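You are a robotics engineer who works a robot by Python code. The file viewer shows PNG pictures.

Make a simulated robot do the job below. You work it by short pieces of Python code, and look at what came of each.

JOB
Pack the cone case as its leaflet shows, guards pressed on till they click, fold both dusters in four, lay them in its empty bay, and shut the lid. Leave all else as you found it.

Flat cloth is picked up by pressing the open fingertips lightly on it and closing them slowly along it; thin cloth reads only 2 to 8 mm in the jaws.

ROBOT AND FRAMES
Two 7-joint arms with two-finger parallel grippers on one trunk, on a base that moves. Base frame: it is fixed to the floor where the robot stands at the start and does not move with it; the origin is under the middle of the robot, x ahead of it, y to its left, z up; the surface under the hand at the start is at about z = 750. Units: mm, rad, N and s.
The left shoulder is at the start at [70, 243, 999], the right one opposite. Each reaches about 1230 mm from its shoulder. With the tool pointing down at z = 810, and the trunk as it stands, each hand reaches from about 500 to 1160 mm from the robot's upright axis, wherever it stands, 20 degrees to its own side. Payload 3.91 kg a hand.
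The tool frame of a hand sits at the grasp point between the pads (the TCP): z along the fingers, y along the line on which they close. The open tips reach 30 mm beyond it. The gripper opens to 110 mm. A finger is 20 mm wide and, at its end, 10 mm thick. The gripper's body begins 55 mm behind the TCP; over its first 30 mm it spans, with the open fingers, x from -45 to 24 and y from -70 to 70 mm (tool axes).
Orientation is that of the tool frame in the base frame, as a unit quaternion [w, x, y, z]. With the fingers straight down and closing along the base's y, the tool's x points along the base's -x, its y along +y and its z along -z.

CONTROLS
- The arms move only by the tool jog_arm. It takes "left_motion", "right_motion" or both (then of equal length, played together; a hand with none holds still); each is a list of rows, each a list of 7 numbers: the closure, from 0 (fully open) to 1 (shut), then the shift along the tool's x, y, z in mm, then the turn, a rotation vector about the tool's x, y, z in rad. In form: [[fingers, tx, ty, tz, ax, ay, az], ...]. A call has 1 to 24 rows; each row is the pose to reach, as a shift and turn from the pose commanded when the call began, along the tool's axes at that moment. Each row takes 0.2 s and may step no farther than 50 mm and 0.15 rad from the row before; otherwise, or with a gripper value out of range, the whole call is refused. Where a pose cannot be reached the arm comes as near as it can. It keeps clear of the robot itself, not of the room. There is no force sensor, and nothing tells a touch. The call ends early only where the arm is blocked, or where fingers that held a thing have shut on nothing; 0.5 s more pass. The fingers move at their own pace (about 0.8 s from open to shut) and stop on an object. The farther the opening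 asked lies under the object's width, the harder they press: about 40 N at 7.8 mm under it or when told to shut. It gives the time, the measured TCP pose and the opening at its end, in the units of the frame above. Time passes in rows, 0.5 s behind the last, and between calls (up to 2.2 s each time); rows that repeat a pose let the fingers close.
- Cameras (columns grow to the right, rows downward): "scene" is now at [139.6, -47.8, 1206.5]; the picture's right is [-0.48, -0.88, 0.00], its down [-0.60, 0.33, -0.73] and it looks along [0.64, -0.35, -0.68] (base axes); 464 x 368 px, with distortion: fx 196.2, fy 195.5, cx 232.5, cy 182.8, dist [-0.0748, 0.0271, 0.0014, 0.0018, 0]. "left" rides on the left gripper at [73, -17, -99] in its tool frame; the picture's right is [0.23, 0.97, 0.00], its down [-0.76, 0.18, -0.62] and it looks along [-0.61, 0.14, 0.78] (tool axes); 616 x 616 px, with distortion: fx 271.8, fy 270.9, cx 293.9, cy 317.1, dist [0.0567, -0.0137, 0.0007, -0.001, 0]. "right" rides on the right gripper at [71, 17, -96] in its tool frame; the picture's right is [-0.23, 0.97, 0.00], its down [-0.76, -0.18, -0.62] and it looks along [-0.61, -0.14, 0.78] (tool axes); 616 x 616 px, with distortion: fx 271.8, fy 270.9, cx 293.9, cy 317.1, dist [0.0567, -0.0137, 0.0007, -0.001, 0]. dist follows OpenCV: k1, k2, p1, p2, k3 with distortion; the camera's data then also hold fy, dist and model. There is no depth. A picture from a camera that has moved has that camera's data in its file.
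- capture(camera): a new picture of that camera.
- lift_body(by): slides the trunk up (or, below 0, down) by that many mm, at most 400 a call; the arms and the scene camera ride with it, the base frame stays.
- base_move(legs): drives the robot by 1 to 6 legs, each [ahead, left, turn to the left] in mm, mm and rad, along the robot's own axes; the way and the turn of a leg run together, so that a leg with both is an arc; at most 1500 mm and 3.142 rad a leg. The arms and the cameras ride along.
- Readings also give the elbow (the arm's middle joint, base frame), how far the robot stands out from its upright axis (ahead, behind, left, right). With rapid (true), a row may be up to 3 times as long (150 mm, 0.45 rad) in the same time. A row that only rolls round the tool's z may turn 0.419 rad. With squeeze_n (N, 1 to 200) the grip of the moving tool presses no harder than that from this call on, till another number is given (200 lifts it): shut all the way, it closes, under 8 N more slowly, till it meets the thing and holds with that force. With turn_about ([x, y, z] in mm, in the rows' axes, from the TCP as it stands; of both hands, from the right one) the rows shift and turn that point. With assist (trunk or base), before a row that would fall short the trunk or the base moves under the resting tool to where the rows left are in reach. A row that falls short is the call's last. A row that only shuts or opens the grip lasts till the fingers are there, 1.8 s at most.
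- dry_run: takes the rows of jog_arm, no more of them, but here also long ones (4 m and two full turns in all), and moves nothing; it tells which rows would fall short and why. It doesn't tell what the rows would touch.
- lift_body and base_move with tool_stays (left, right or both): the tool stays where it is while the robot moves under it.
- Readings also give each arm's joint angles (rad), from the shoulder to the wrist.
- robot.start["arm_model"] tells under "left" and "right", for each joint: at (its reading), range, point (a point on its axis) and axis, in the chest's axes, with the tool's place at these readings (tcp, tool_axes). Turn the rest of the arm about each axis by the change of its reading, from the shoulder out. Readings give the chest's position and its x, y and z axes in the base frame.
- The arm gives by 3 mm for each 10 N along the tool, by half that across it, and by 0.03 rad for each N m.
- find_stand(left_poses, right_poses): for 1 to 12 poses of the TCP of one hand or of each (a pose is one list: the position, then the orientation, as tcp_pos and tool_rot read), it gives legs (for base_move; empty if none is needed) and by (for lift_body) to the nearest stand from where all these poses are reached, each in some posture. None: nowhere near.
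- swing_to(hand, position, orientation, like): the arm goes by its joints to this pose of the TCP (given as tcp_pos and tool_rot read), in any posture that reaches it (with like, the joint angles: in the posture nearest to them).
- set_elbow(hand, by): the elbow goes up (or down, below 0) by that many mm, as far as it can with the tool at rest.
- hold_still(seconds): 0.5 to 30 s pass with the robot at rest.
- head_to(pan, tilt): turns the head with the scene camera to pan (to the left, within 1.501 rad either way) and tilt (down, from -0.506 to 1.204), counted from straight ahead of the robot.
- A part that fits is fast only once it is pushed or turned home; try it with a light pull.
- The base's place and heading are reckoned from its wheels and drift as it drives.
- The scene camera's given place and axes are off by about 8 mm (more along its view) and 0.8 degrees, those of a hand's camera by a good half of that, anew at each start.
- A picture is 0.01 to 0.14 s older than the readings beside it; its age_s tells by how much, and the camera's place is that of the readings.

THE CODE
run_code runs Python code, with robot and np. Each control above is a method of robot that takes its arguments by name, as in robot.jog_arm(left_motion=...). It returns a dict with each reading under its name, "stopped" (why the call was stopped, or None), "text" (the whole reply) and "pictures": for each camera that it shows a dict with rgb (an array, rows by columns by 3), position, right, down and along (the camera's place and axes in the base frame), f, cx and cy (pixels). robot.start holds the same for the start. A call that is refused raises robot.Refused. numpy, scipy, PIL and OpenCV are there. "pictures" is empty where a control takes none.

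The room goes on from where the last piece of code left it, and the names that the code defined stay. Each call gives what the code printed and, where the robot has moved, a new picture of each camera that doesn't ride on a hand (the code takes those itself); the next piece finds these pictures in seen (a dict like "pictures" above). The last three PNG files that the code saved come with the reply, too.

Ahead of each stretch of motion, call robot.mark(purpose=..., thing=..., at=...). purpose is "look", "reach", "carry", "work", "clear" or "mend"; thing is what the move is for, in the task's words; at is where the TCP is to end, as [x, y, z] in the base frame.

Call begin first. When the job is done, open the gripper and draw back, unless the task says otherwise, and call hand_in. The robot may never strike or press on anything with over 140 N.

Request:
begin()

```text
The code runs in /workdir/runs/start0.
time: 0.0
left_tcp_pos: [641.1, 11.6, 974.3]
left_tool_rot: [0.0, 0.0, 1.0, 0.001]
left_finger_gap: 110.0
left_joint angles: [1.773, 0.565, -1.463, 1.99, 1.81, -1.693, 1.449]
left_elbow: [536.1, 501.0, 1099.0]
right_tcp_pos: [655.7, -631.3, 905.4]
right_tool_rot: [0.0, 0.0, 1.0, 0.0]
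right_finger_gap: 110.0
right_joint angles: [1.85, 1.44, -1.681, 1.81, 1.641, -1.717, 0.374]
right_elbow: [175.0, -774.0, 1025.0]
trunk travel left (down, up): [-444.0, 496.0]
robot x, y, heading: [-0.6, 0.8, -0.002]
stands out: [710.0, 270.0, 580.0, 860.0]
chest position: [8.2, -3.4, 998.6]
chest axes: [[1.0, 0.0002, -0.0082], [-0.0001, 1.0, 0.0034], [0.0082, -0.0034, 1.0]]
head pan, tilt: [-0.501, 0.744]
at 0 s; pictures: scene
```

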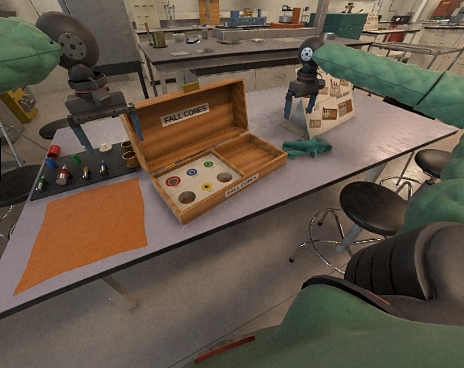

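```python
import numpy as np, cv2, os
from PIL import Image
print(os.getcwd())
print(robot.start.keys())
for k,v in robot.start.items():
    if k not in('pictures','text'): print(k,v)
def save(p,name,s=1,crop=None):
    im=p['rgb'] if isinstance(p,dict) else p
    if crop: im=im[crop[1]:crop[3],crop[0]:crop[2]]
    if s!=1: im=cv2.resize(im,None,fx=s,fy=s,interpolation=cv2.INTER_CUBIC)
    Image.fromarray(im).save(name)
P={}
for c in ['scene','left','right']:
    r=robot.capture(camera=c)
    p=r['pictures'][c];P[c+'0']=p
    print(c,{k:v for k,v in p.items() if k!='rgb'})
save(P['scene0'],'s0.png',3)
save(P['left0'],'l0.png',2)
save(P['right0'],'r0.png',2)
```

```text
/workdir/runs/start0
dict_keys(['stopped', 'text', 'time', 'left_tcp_pos', 'left_tool_rot', 'left_finger_gap', 'left_joint angles', 'left_elbow', 'right_tcp_pos', 'right_tool_rot', 'right_finger_gap', 'right_joint angles', 'right_elbow', 'trunk travel left (down, up)', 'robot x, y, heading', 'stands out', 'chest position', 'chest axes', 'head pan, tilt', 'pictures', 'arm_model'])
stopped None
time 0.0
left_tcp_pos [641.1, 11.6, 974.3]
left_tool_rot [0.0, 0.0, 1.0, 0.001]
left_finger_gap 110.0
left_joint angles [1.773, 0.565, -1.463, 1.99, 1.81, -1.693, 1.449]
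left_elbow [536.1, 501.0, 1099.0]
right_tcp_pos [655.7, -631.3, 905.4]
right_tool_rot [0.0, 0.0, 1.0, 0.0]
right_finger_gap 110.0
right_joint angles [1.85, 1.44, -1.681, 1.81, 1.641, -1.717, 0.374]
right_elbow [175.0, -774.0, 1025.0]
trunk travel left (down, up) [-444.0, 496.0]
robot x, y, heading [-0.6, 0.8, -0.002]
stands out [710.0, 270.0, 580.0, 860.0]
chest position [8.2, -3.4, 998.6]
chest axes [[1.0, 0.0002, -0.0082], [-0.0001, 1.0, 0.0034], [0.0082, -0.0034, 1.0]]
head pan, tilt [-0.501, 0.744]
arm_model {'left': {'at': [1.77273, 0.56601, -1.46276, 1.99002, 1.80903, -1.69349, 1.44793], 'range': [[-1.15192, 2.96706], [-0.40143, 2.56563], [-2.56563, 2.56563], [0.03491, 2.51327], [-2.86234, 2.86234], [-2.00713, 2.00713], [-3.00197, 3.00197]], 'point': [[61.8, 159.3, 0.7], [61.8, 245.9, 0.4], [195.7, 333.0, 28.7], [526.8, 505.1, 102.7], [581.4, 353.4, 132.7], [622.0, 19.2, 176.6], [622.9, 18.9, 121.6]], 'axis': [[0.0, -1.0, 0.0034], [-0.2085, 0.0033, 0.978], [-0.8255, -0.5368, -0.1742], [0.2638, -0.0943, -0.96], [-0.1197, 0.9843, -0.1295], [-0.9923, -0.1226, -0.0148], [-0.0156, 0.0054, 0.9999]], 'slides': [False, False, False, False, False, False, False], 'tcp': [625.0, 18.2, -13.3], 'tool_axes': [[-0.9999, 0.0, -0.0156], [0.0001, 1.0, -0.0054], [0.0156, -0.0054, -0.9999]]}, 'right': {'at': [1.85005, 1.43937, -1.68162, 1.8106, 1.63991, -1.71758, 0.37333], 'range': [[-1.15192, 2.96706], [-0.40143, 2.56563], [-2.56563, 2.56563], [0.03491, 2.51327], [-2.86234, 2.86234], [-2.00713, 2.00713], [-3.00197, 3.00197]], 'point': [[61.8, -152.5, 1.8], [61.8, -239.1, 2.1], [82.2, -399.9, 8.6], [166.0, -770.3, 30.4], [325.8, -747.0, 58.7], [637.6, -623.9, 112.4], [638.5, -624.3, 57.4]], 'axis': [[0.0, -1.0, 0.0034], [0.2834, -0.0033, -0.959], [0.1257, -0.9912, 0.0405], [-0.1766, 0.0179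, 0.9841], [0.9184, 0.3625, 0.1583], [0.3653, -0.9308, 0.0123], [0.0157, -0.007, -0.9999]], 'slides': [False, False, False, False, False, False, False], 'tcp': [640.6, -625.2, -77.6], 'tool_axes': [[-0.9999, -0.0007, -0.0157], [-0.0006, 1.0, -0.007], [0.0157, -0.007, -0.9999]]}}
scene {'position': array([ 139.6,  -47.8, 1206.5]), 'right': array([-0.4804, -0.877 ,  0.001 ]), 'down': array([-0.6   ,  0.3278, -0.7298]), 'along': array([ 0.6397, -0.3512, -0.6837]), 'f': 196.2, 'cx': 232.5, 'cy': 182.8, 'fy': 195.5, 'dist': array([-0.0748,  0.0271,  0.0014,  0.0018,  0.    ]), 'model': 'radial', 'age_s': 0.086}
left {'position': array([ 568.4,   -4.9, 1073.3]), 'right': array([-0.228 ,  0.9736,  0.0011]), 'down': array([0.7625, 0.1778, 0.6221]), 'along': array([ 0.6055,  0.1427, -0.783 ]), 'f': 271.8, 'cx': 293.9, 'cy': 317.1, 'fy': 270.9, 'dist': array([ 0.0567, -0.0137,  0.0007, -0.001 ,  0.    ]), 'model': 'radial', 'age_s': 0.105}
right {'position': array([ 585.2, -614.9, 1001.3]), 'right': array([ 0.2258,  0.9741, -0.0011]), 'down': array([ 0.7628, -0.176 ,  0.6223]), 'along': array([ 0.606 , -0.1414, -0.7829]), 'f': 271.8, 'cx': 293.9, 'cy': 317.1, 'fy': 270.9, 'dist': array([ 0.0567, -0.0137,  0.0007, -0.001 ,  0.    ]), 'model': 'radial', 'age_s': 0.089}
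at 0 s; pictures: s0.png, l0.png, r0.png
```

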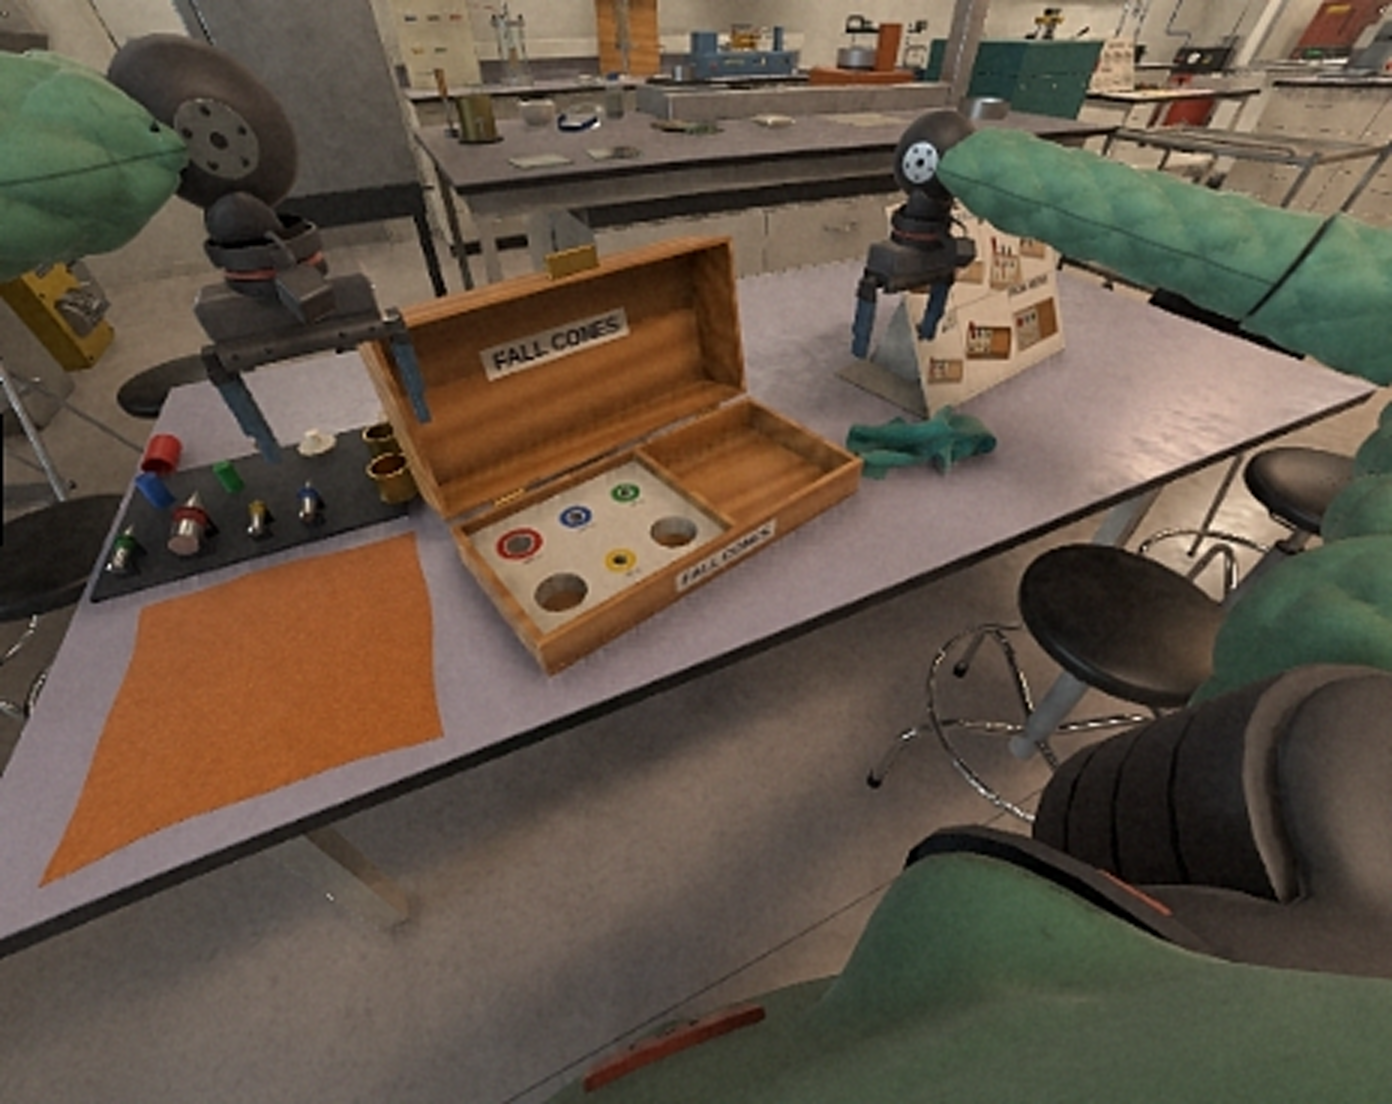

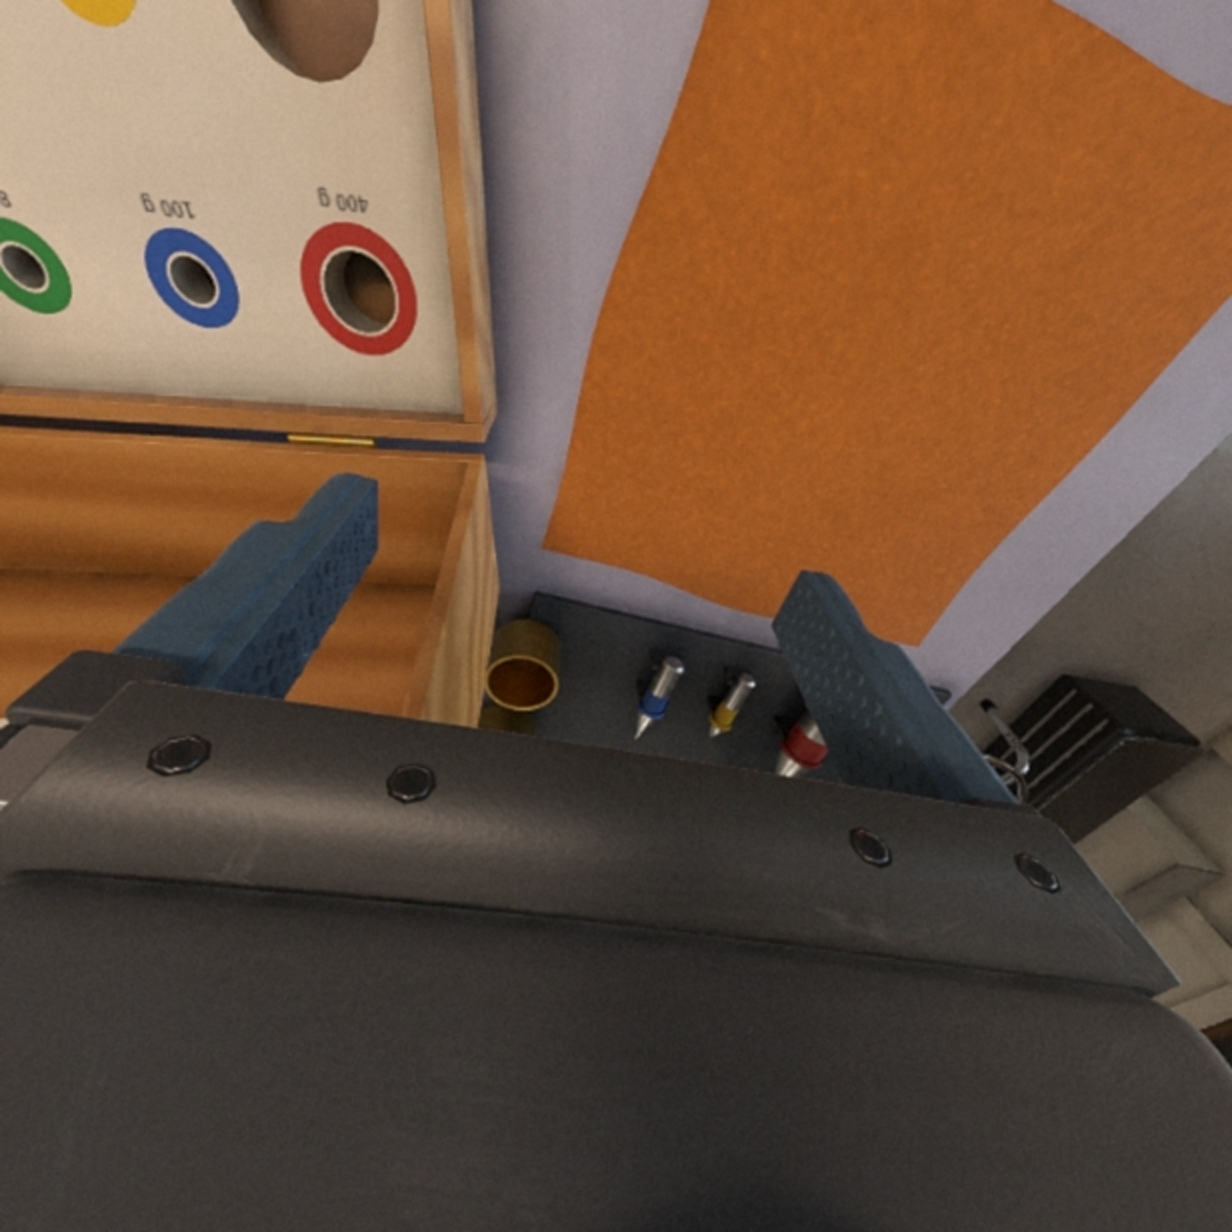

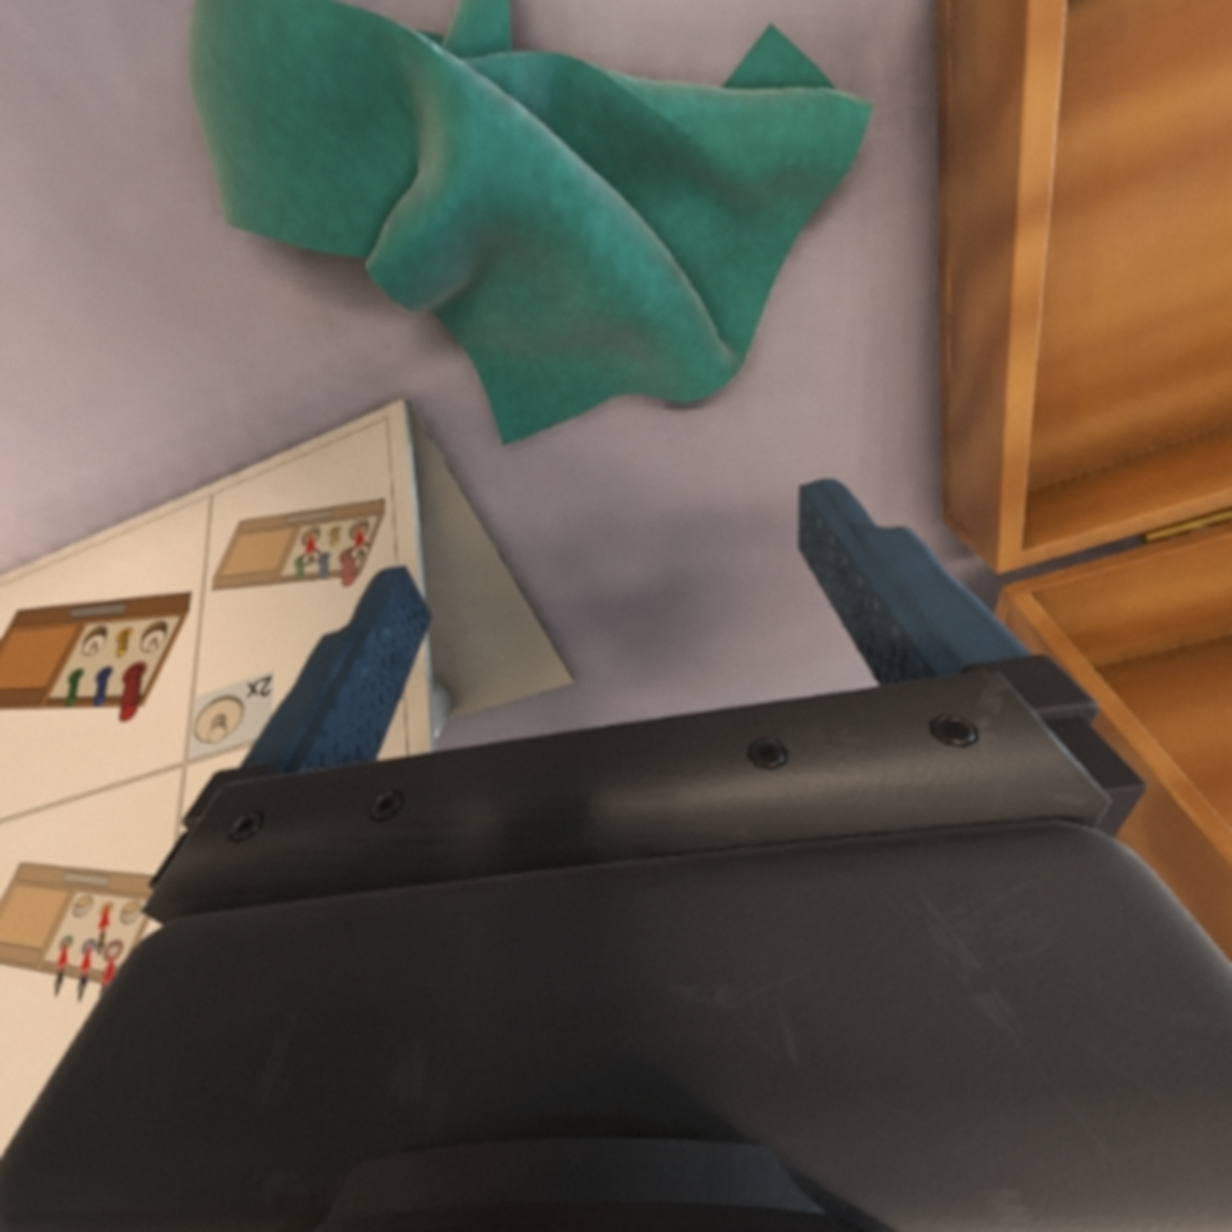

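```python
from scipy.spatial.transform import Rotation as Rot
def K(p): return np.array([[p['f'],0,p['cx']],[0,p.get('fy',p['f']),p['cy']],[0,0,1.]])
def Rc(p): return np.array([p['right'],p['down'],p['along']],float).T
def ray(p,u,v):
    x=cv2.undistortPointsIter(np.array([[[u,v]]],float),K(p),np.array(p['dist'],float),None,None,(3,100,1e-9))[0,0]
    d=Rc(p)@np.array([x[0],x[1],1.]);return d/np.linalg.norm(d)
def bp(p,u,v,z=750):
    d=ray(p,u,v);o=np.array(p['position'],float);return o+d*(z-o[2])/d[2]
def proj(p,X):
    X=np.atleast_2d(np.array(X,float));Y=(X-p['position'])@Rc(p)
    uv,_=cv2.projectPoints(Y,np.zeros(3),np.zeros(3),K(p),np.array(p['dist'],float));return uv[:,0,:]
def tri(obs):
    A=np.zeros((3,3));b=np.zeros(3)
    for p,u,v in obs:
        d=ray(p,u,v);M=np.eye(3)-np.outer(d,d);A+=M;b+=M@p['position']
    X=np.linalg.solve(A,b)
    return X,[float(np.round(np.linalg.norm(np.cross(ray(p,u,v),X-p['position'])),1)) for p,u,v in obs]
def ortho(p,x0,x1,y0,y1,z=750,s=2,grid=50,name=None):
    # top view: up = +x, left = +y
    xs=np.arange(x1,x0,-1/s);ys=np.arange(y1,y0,-1/s)
    X,Y=np.meshgrid(xs,ys,indexing='ij')
    W=np.stack([X,Y,np.full_like(X,z)],-1).reshape(-1,3)
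    C=(W-p['position'])@Rc(p)
    a=C[:,0]/C[:,2];b=C[:,1]/C[:,2];r2=a*a+b*b;k1,k2,p1,p2,k3=p['dist']
    f=1+k1*r2+k2*r2*r2
    u=(a*f+2*p1*a*b+p2*(r2+2*a*a))*p['f']+p['cx'];v=(b*f+p1*(r2+2*b*b)+2*p2*a*b)*p['fy']+p['cy']
    bad=(C[:,2]<=0)|(r2>3.2);u[bad]=-10
    im=cv2.remap(p['rgb'],u.reshape(X.shape).astype('f4'),v.reshape(X.shape).astype('f4'),cv2.INTER_CUBIC)
    im=np.ascontiguousarray(im)
    if grid:
        ov=im.copy()
        for x in np.arange(np.ceil(x0/grid)*grid,x1,grid):
            r=int(round((x1-x)*s));cv2.line(ov,(0,r),(im.shape[1],r),(255,255,255),1)
        for y in np.arange(np.ceil(y0/grid)*grid,y1,grid):
            c=int(round((y1-y)*s));cv2.line(ov,(c,0),(c,im.shape[0]),(255,255,255),1)
        im=cv2.addWeighted(im,.7,ov,.3,0)
        for x in np.arange(np.ceil(x0/grid)*grid,x1,grid):
            r=int(round((x1-x)*s));cv2.putText(im,str(int(x)),(2,r-2),0,.4,(255,255,0),1)
        for y in np.arange(np.ceil(y0/grid)*grid,y1,grid):
            c=int(round((y1-y)*s));cv2.putText(im,str(int(y)),(c+2,12),0,.4,(255,255,0),1)
    if name: Image.fromarray(im).save(name)
    return im
np.set_printoptions(precision=1,suppress=True)
ortho(P['scene0'],300,1200,-1200,500,750,0.85,100,'o0.png')
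save(P['scene0'],'s1.png',8,(270,50,375,165))
save(P['scene0'],'s2.png',8,(20,125,160,215))
```

```text
at 0 s; pictures: o0.png, s1.png, s2.png
```

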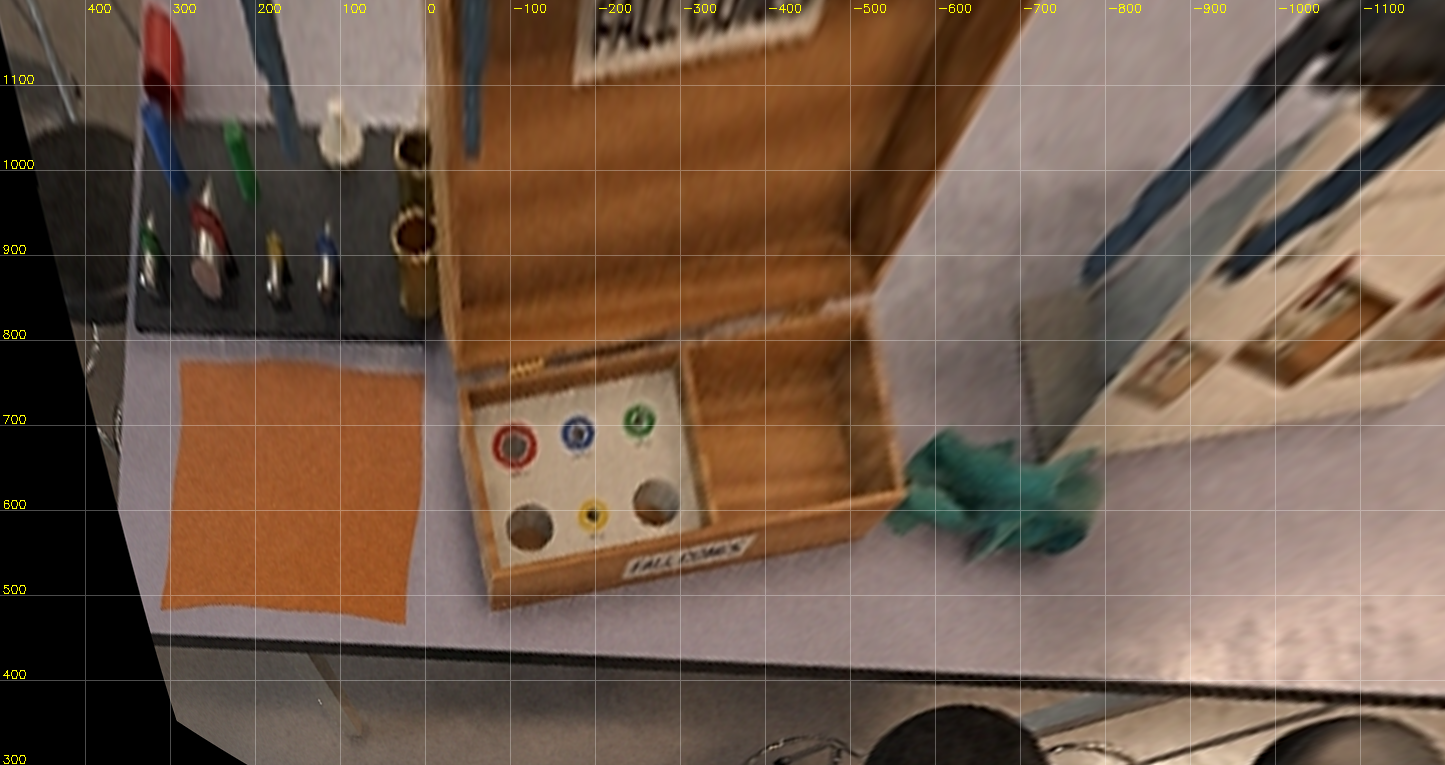

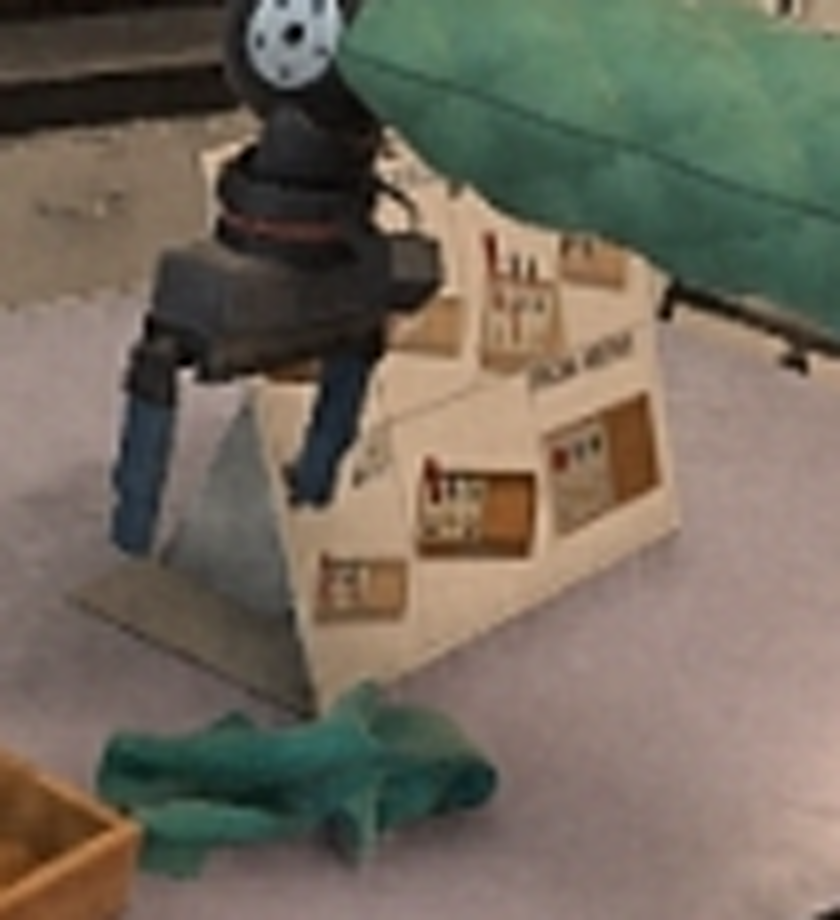

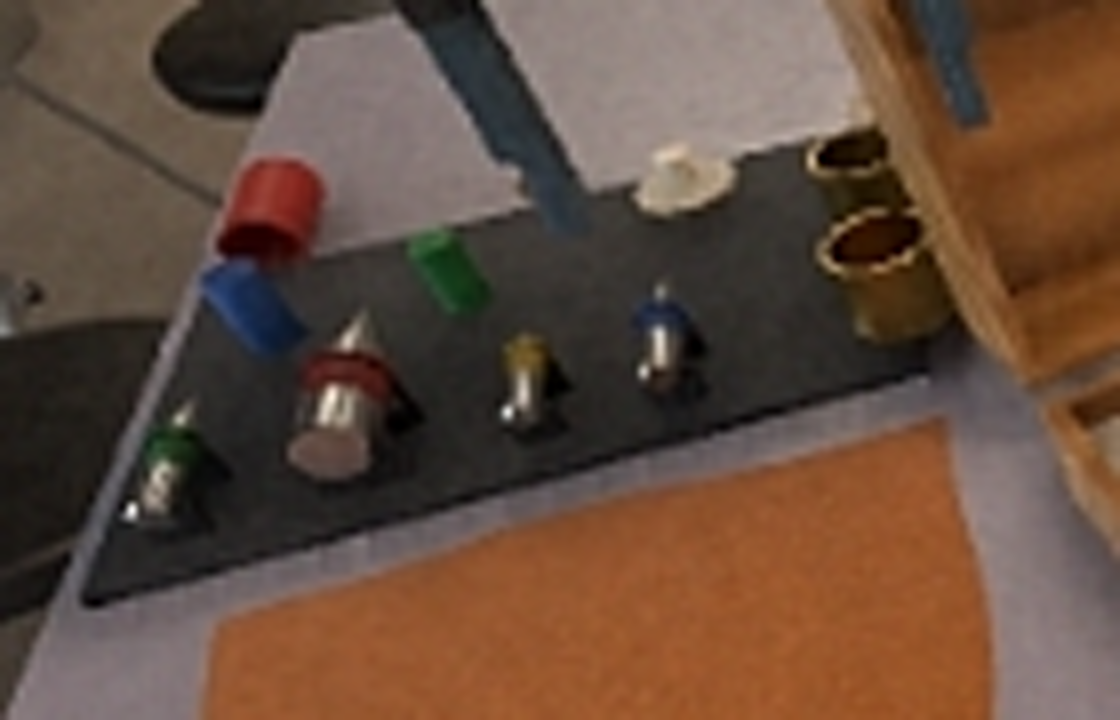

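```python
s0,l0,r0=P['scene0'],P['left0'],P['right0']
print('leaflet BL',bp(s0,270+320/8,50+712/8),bp(r0,405/2,400/2), tri([(s0,270+320/8-.5,50+712/8-.5),(r0,405/2,400/2)]))
print('leaflet BR',bp(s0,270+680/8,50+527/8))
print('leaflet back L',bp(s0,270+68/8,50+598/8),bp(r0,573/2,682/2))
print('edge', bp(r0,0,577/2))
# case corners
print('case back-left top',tri([(s0,447/3,522/3),(l0,485/2,441/2)]))
print('case back-right top',tri([(s0,750/3,398/3),(r0,1000/2,572/2)]))
print('red',tri([(s0,519/3,544/3),(l0,359/2,288/2)]))
print('blue',tri([(s0,576/3,516/3),(l0,192/2,278/2)]))
print('green',tri([(s0,625/3,492/3),(l0,23/2,266/2)]))
print('cloth corner',tri([(s0,415/3,532/3),(l0,543/2,547/2)]))
print('cloth corner',tri([(s0,142/3,606/3),(l0,918/2,646/2)]))
for z in (950,1000,1050,1100): print(z,bp(s0,270+203/8,50+150/8,z))
```

```text
leaflet BL [ 654.9 -733.2  750. ] [ 634.7 -708.2  750. ] (array([ 630.7, -698.4,  774.5]), [1.0, 1.0])
leaflet BR [  723.4 -1156.8   750. ]
leaflet back L [ 833.8 -693.8  750. ] [ 815.5 -678.2  750. ]
edge [ 673.1 -950.5  750. ]
case back-left top (array([667.4, -35.8, 813. ]), [4.3, 4.3])
case back-right top (array([ 752.8, -469.9,  798.5]), [3.4, 3.4])
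red (array([623.5, -97. , 790. ]), [3.4, 3.4])
blue (array([ 637.8, -165.9,  789.1]), [3.6, 3.6])
green (array([ 650.4, -231.1,  790. ]), [3.0, 3.0])
cloth corner (array([751.9,   3.4, 751.1]), [4.2, 4.2])
cloth corner (array([760.3, 281.2, 764.7]), [4.5, 4.5])
950 [1025.  -927.8  950. ]
1000 [ 852.4 -756.2 1000. ]
1050 [ 679.8 -584.7 1050. ]
1100 [ 507.2 -413.2 1100. ]
at 0 s; pictures: none, as the robot has not moved
```

```python
def q2R(q): return Rot.from_quat([q[1],q[2],q[3],q[0]]).as_matrix()
def R2q(R):
    q=Rot.from_matrix(R).as_quat();return [float(q[3]),float(q[0]),float(q[1]),float(q[2])]
RD=np.array([[-1,0,0],[0,1,0],[0,0,-1.]])
def Rz(d): return Rot.from_euler('z',d,degrees=True).as_matrix()
def Ry(d): return Rot.from_euler('y',d,degrees=True).as_matrix()
def Rx(d): return Rot.from_euler('x',d,degrees=True).as_matrix()
def ori(yaw=0,tilt=0,roll=0):
    # tilt>0: fingers lean to point ahead (along yaw direction)
    return Rz(yaw)@Ry(-tilt)@Rx(roll)@RD
A=lambda *a: np.array(a if len(a)>1 else a[0],float)
cmd={h:[A(robot.start[h+'_tcp_pos']),q2R(robot.start[h+'_tool_rot']),0.0] for h in('left','right')}
last=robot.start
def G(mm): return float(np.clip(1-mm/110.,0,1))
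def sync(h,r=None):
    r=r or last
    cmd[h][0]=A(r[h+'_tcp_pos']);cmd[h][1]=q2R(r[h+'_tool_rot'])
def meas(h): return A(last[h+'_tcp_pos']),q2R(last[h+'_tool_rot'])
def seg(a,b,n):
    out=[];rv=Rot.from_matrix(a[1].T@b[1]).as_rotvec()
    for i in range(1,n+1):
        t=i/n;out.append([a[0]+(b[0]-a[0])*t,a[1]@Rot.from_rotvec(rv*t).as_matrix(),a[2]+(b[2]-a[2])*t])
    return out
def nseg(a,b,v,w=0.14):
    return max(1,int(np.ceil(max(np.linalg.norm(b[0]-a[0])/v,Rot.from_matrix(a[1].T@b[1]).magnitude()/w)-1e-6)))
def W(p=None,R=None,g=None,v=45,n=None,w=0.14): return dict(p=p,R=R,g=g,v=v,n=n,w=w)
def plan(h,wps,start=None):
    cur=start or cmd[h];out=[]
    for w in wps:
        b=[cur[0] if w['p'] is None else A(w['p']),cur[1] if w['R'] is None else w['R'],cur[2] if w['g'] is None else w['g']]
        n=w['n'] or nseg(cur,b,w['v'],w['w'])
        out+=seg(cur,b,n);cur=b
    return out
def torows(base,poses):
    return [[float(np.clip(g,0,1))]+[float(x) for x in base[1].T@(p-base[0])]+[float(x) for x in Rot.from_matrix(base[1].T@R).as_rotvec()] for p,R,g in poses]
def report(hs):
    for h in hs:
        p,R=meas(h)
        print(h,'tcp',p,'err',p-cmd[h][0],'rot err(deg)',np.degrees(Rot.from_matrix(R@cmd[h][1].T).as_rotvec()),'gap',last[h+'_finger_gap'],'t',last['time'])
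def play(left=None,right=None,quiet=False,**kw):
    global last
    d={h:list(v) for h,v in(('left',left),('right',right)) if v}
    N=max(len(v) for v in d.values())
    for h in d: d[h]+= [d[h][-1]]*(N-len(d[h]))
    k=int(np.ceil(N/24));m=int(np.ceil(N/k))
    for i in range(0,N,m):
        args={h+'_motion':torows(cmd[h],d[h][i:i+m]) for h in d}
        last=robot.jog_arm(**args,**kw)
        for h in d: cmd[h]=list(d[h][min(i+m,N)-1])
        if last['stopped']:
            print('STOPPED:',last['stopped']);print(last['text']);report(d)
            for h in d: sync(h)
            return False
    if not quiet: report(d)
    return True
def go(h,*wps,**kw): return play(**{h:plan(h,wps)},**kw)
def dry(h,*wps):
    ps=plan(h,wps)
    if len(ps)>24:
        idx=np.unique(np.linspace(0,len(ps)-1,24).round().astype(int));ps=[ps[i] for i in idx]
    r=robot.dry_run(**{h+'_motion':torows(cmd[h],ps)});print(r['text'])
def cap(c,name=None,s=2,crop=None):
    p=robot.capture(camera=c)['pictures'][c]
    if name: P[name]=p;save(p,name+'.png',s,crop)
    return p
CAM={}
for h,p in(('left',l0),('right',r0)):
    t,R=cmd[h][0],cmd[h][1]
    CAM[h]=(R.T@(p['position']-t),R.T@Rc(p))
def vcam(h,t,R):
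    p=dict(l0);p['position']=A(t)+R@CAM[h][0];M=R@CAM[h][1];p['right'],p['down'],p['along']=M.T;return p
LF=A([[635,-708,750],[700,-1123,750],[810,-1105,1030],[745,-690,1030]])
for t,R in [([585,-900,950],ori(0,52)),([570,-900,950],ori(3,55)),([570,-920,970],ori(5,50))]:
    print(proj(vcam('right',t,R),LF))
dry('right',W([560,-650,940],ori(0,15)),W([570,-900,950],ori(3,55)))
```

```text
[[ 596.  -129.2]
 [  40.6  143.6]
 [ 179.5  396.4]
 [ 568.   357.5]]
[[ 571.5 -104.4]
 [  24.2  133.8]
 [ 172.9  387.3]
 [ 529.1  344.1]]
[[565.7 -78.8]
 [ 50.9 127.1]
 [176.  388.4]
 [541.9 338.3]]
every row is in reach
at 0 s; pictures: scene
```

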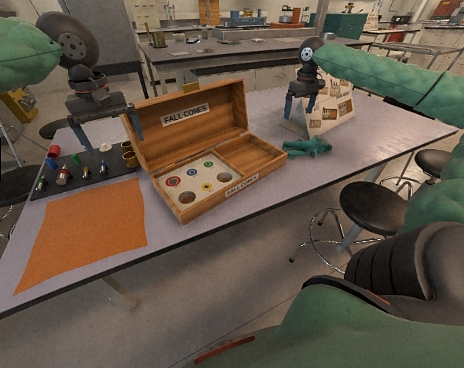

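```python
from scipy.optimize import least_squares
tg=A([[520,30],[90,30],[130,320],[480,320]])
f=lambda x: np.r_[(proj(vcam('right',x[:3],ori(x[3],x[4],x[5])),LF)-tg).ravel(),x[5]*3,x[3]*2]
x=least_squares(f,[570,-900,950,0,55,0]).x;print(x,proj(vcam('right',x[:3],ori(*x[3:])),LF))
dry('right',W([560,-650,940],ori(0,15)),W(x[:3],ori(*x[3:])))
```

```text
[ 583.2 -950.6 1072.8   23.1   36.3   -6.5] [[507.5  20.9]
 [ 91.5  34.8]
 [131.8 330.1]
 [490.3 314.5]]
every row is in reach
at 0 s; pictures: scene
```

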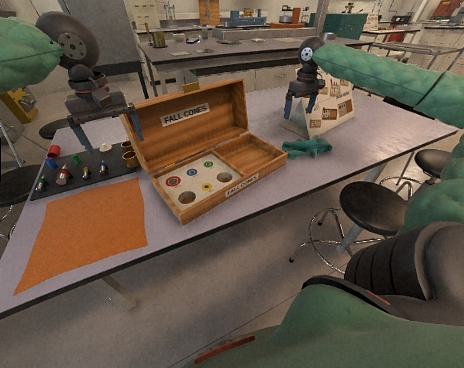

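```python
robot.mark(purpose='look',thing='leaflet',at=[585,-945,1055])
go('right',W([585,-680,965],ori(5,10,0)),W([585,-945,1055],ori(21,39,-5)))
p=cap('right');P['leaf']=p
save(np.ascontiguousarray(p['rgb'][:400][::-1,::-1]),'leaf.png',2.6)
```

```text
right tcp [ 585.3 -944.6 1055.2] err [0.3 0.4 0.2] rot err(deg) [-0.1 -0.1 -0.1] gap 110.0 t 2.6
at 3 s; pictures: scene, leaf.png
```

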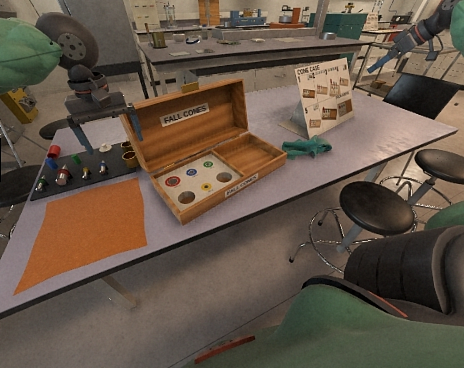

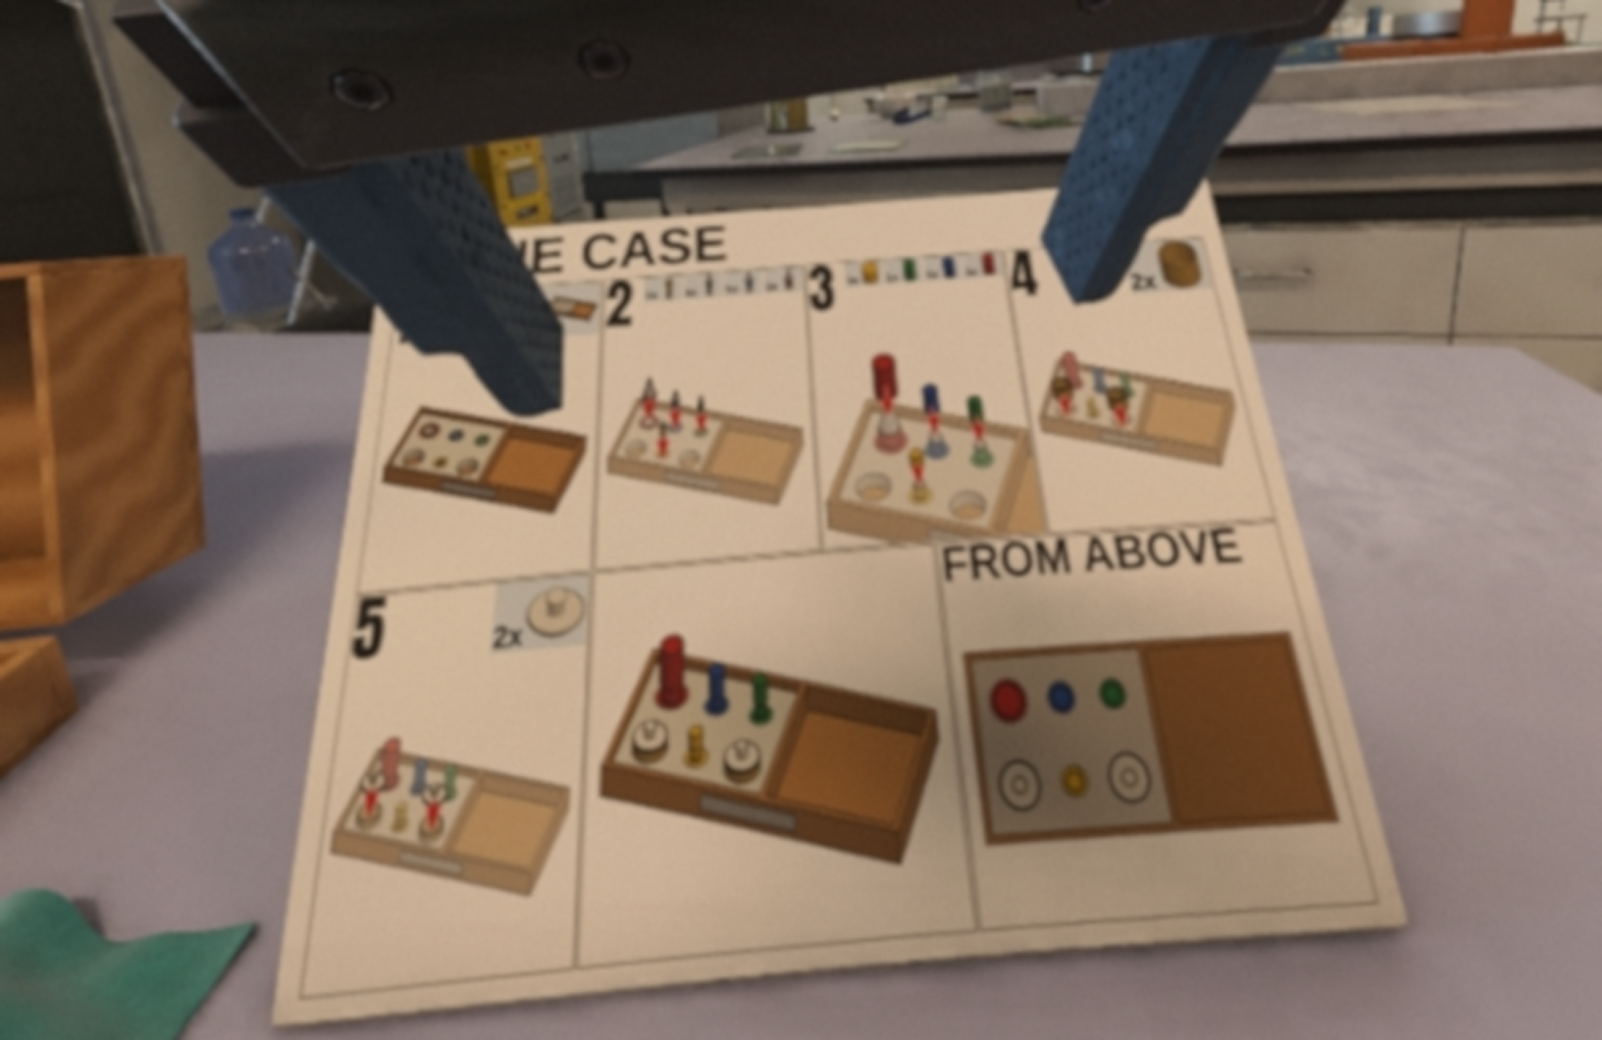

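```python
ims=[cap('right')['rgb'].astype(float) for i in range(4)]
im=np.ascontiguousarray(np.mean(ims,0)[:400][::-1,::-1]).astype('u1')
def sharp(im,s,a=1.2,sg=1.3):
    im=im.astype('f4');im=np.clip(im+a*(im-cv2.GaussianBlur(im,(0,0),sg)),0,255).astype('u1')
    return cv2.resize(im,None,fx=s,fy=s,interpolation=cv2.INTER_LANCZOS4)
Image.fromarray(sharp(im[85:215,225:490],6)).save('a.png')
Image.fromarray(sharp(im[215:350,120:370],6)).save('b.png')
```

```text
at 3 s; pictures: a.png, b.png
```

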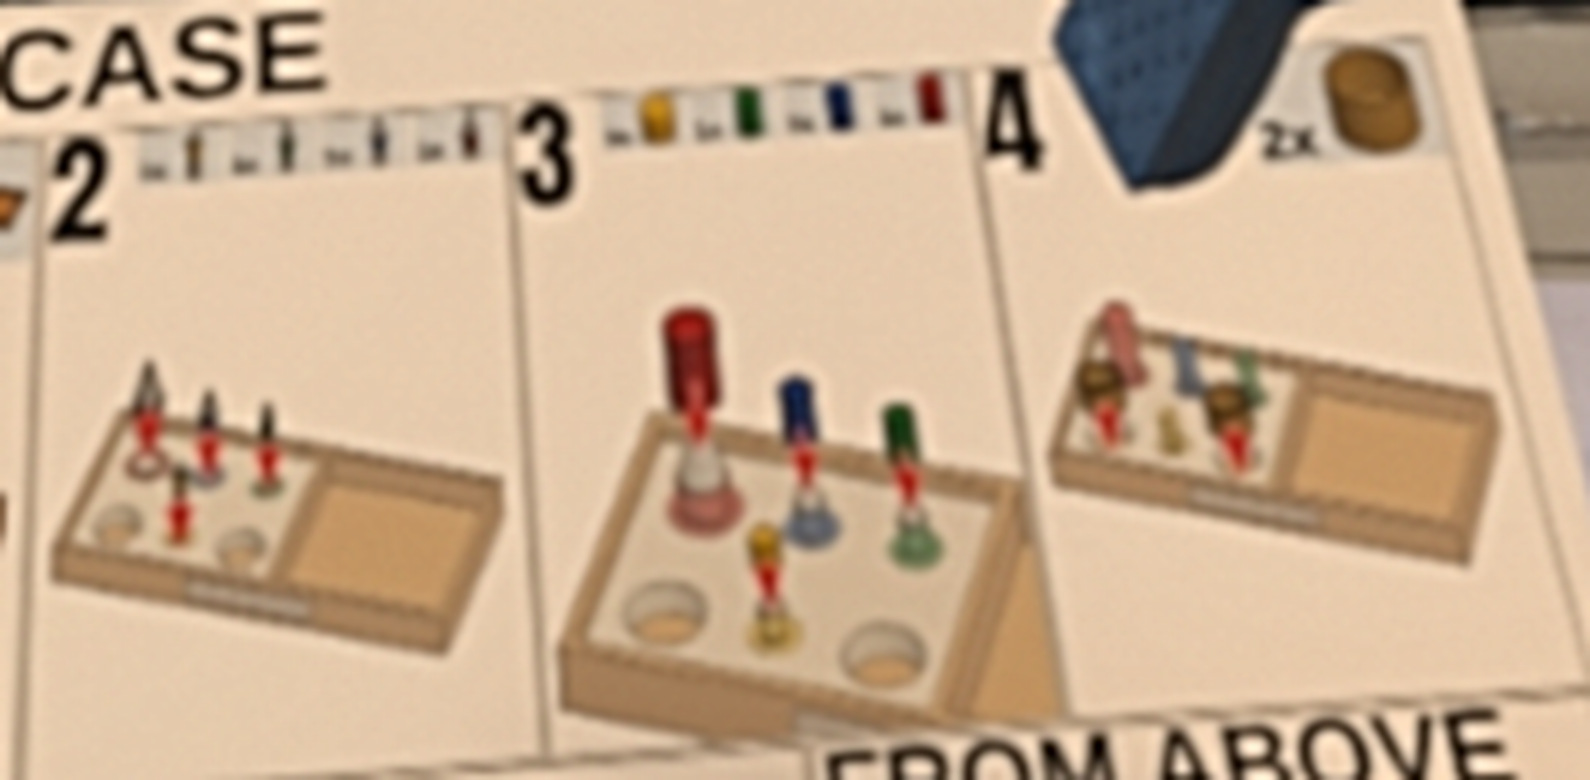

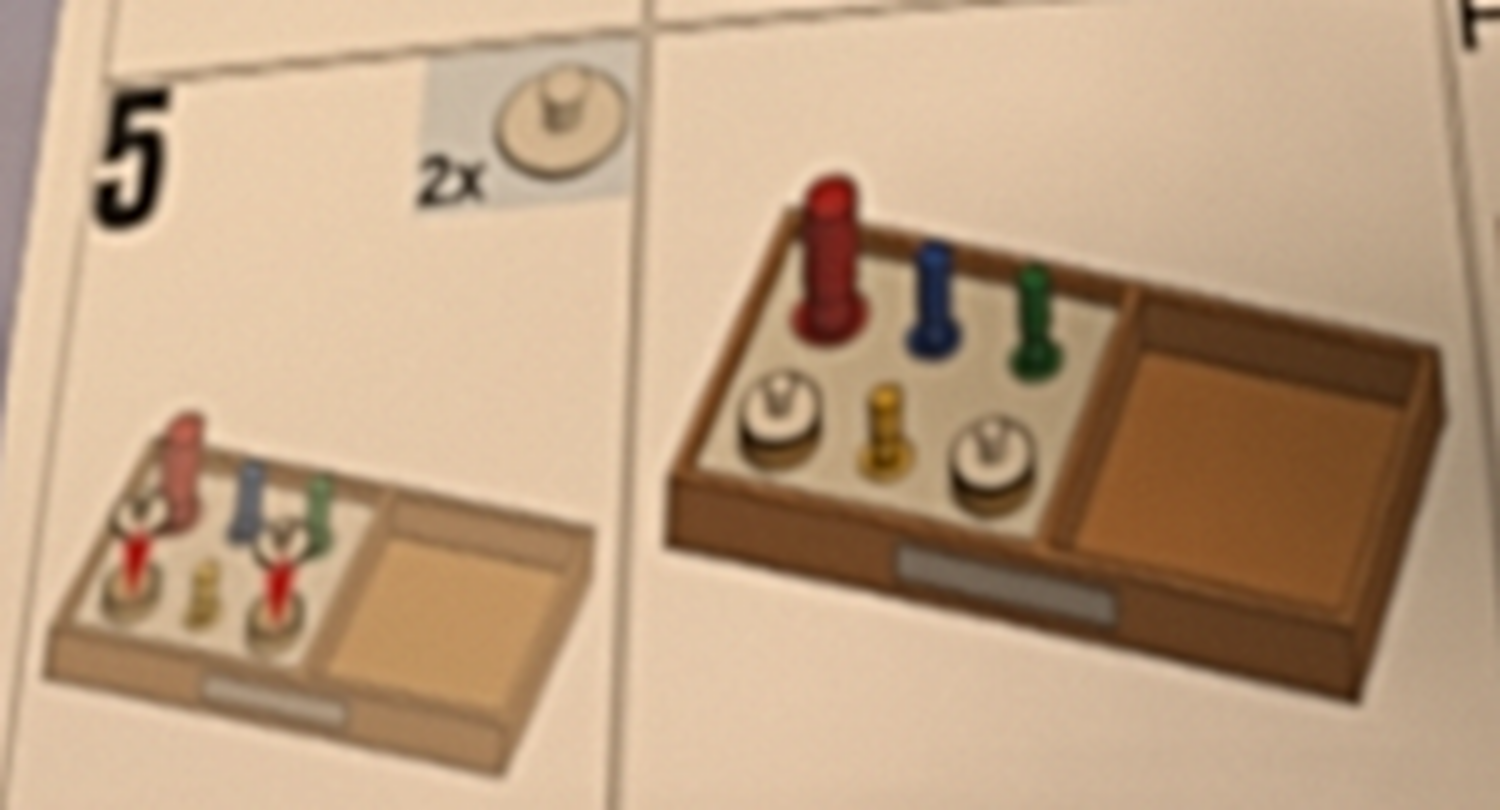

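```python
dry('left',W([760,160,985],ori(0,-5)),W([930,165,920],ori(0,-40)),W([900,115,785],ori(0,-48)))
robot.mark(purpose='reach',thing='cones on the mat',at=[930,165,920])
go('left',W([700,120,985],ori(0,-3)),W([790,160,970],ori(0,-10)))
LP=[]  # left camera pictures with measured tool pose
def shot(name,h='left',n=3,s=2,crop=(0,0,616,400),flip=True):
    global last
    rs=[robot.capture(camera=h) for i in range(n)]
    p=dict(rs[-1]['pictures'][h]);p['rgb']=np.mean([r['pictures'][h]['rgb'] for r in rs],0).round().astype('u1')
    p['tcp'],p['R']=meas(h);p['hand']=h;p['name']=name
    P[name]=p
    if s: save(p,name+'.png',s,crop)
    return p
shot('m1',s=2.5)
```

```text
every row is in reach
left tcp [789.3 160.7 970.5] err [-0.7  0.7  0.5] rot err(deg) [-0.1 -0.1 -0.1] gap 110.0 t 5.0
at 5 s; pictures: scene, m1.png
```

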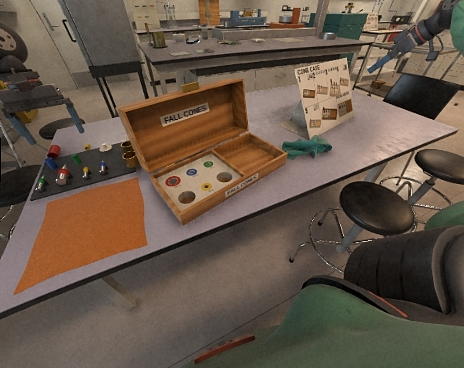

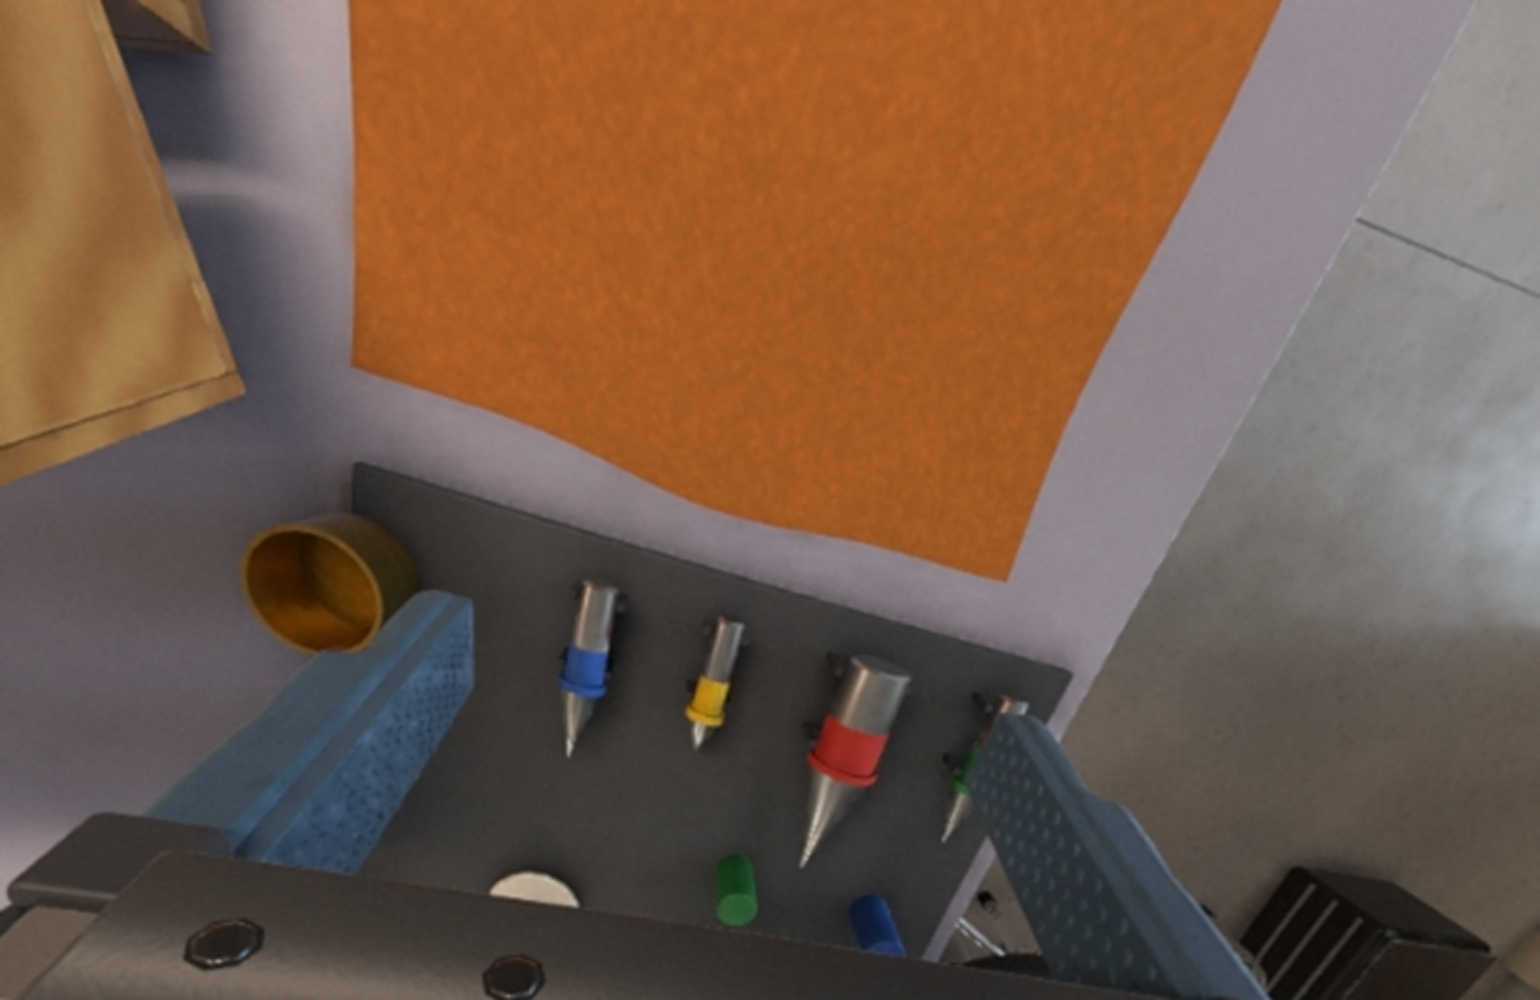

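```python
go('left',W([950,170,915],ori(0,-35)))
shot('m2',s=2.5)
save(seen['scene'] if False else cap('scene'),'s2.png',8,(20,125,160,215))
```

```text
left tcp [949.5 171.2 916. ] err [-0.5  1.2  1. ] rot err(deg) [-0.   0.2  0.3] gap 110.0 t 6.4
at 6 s; pictures: scene, m2.png, s2.png
```

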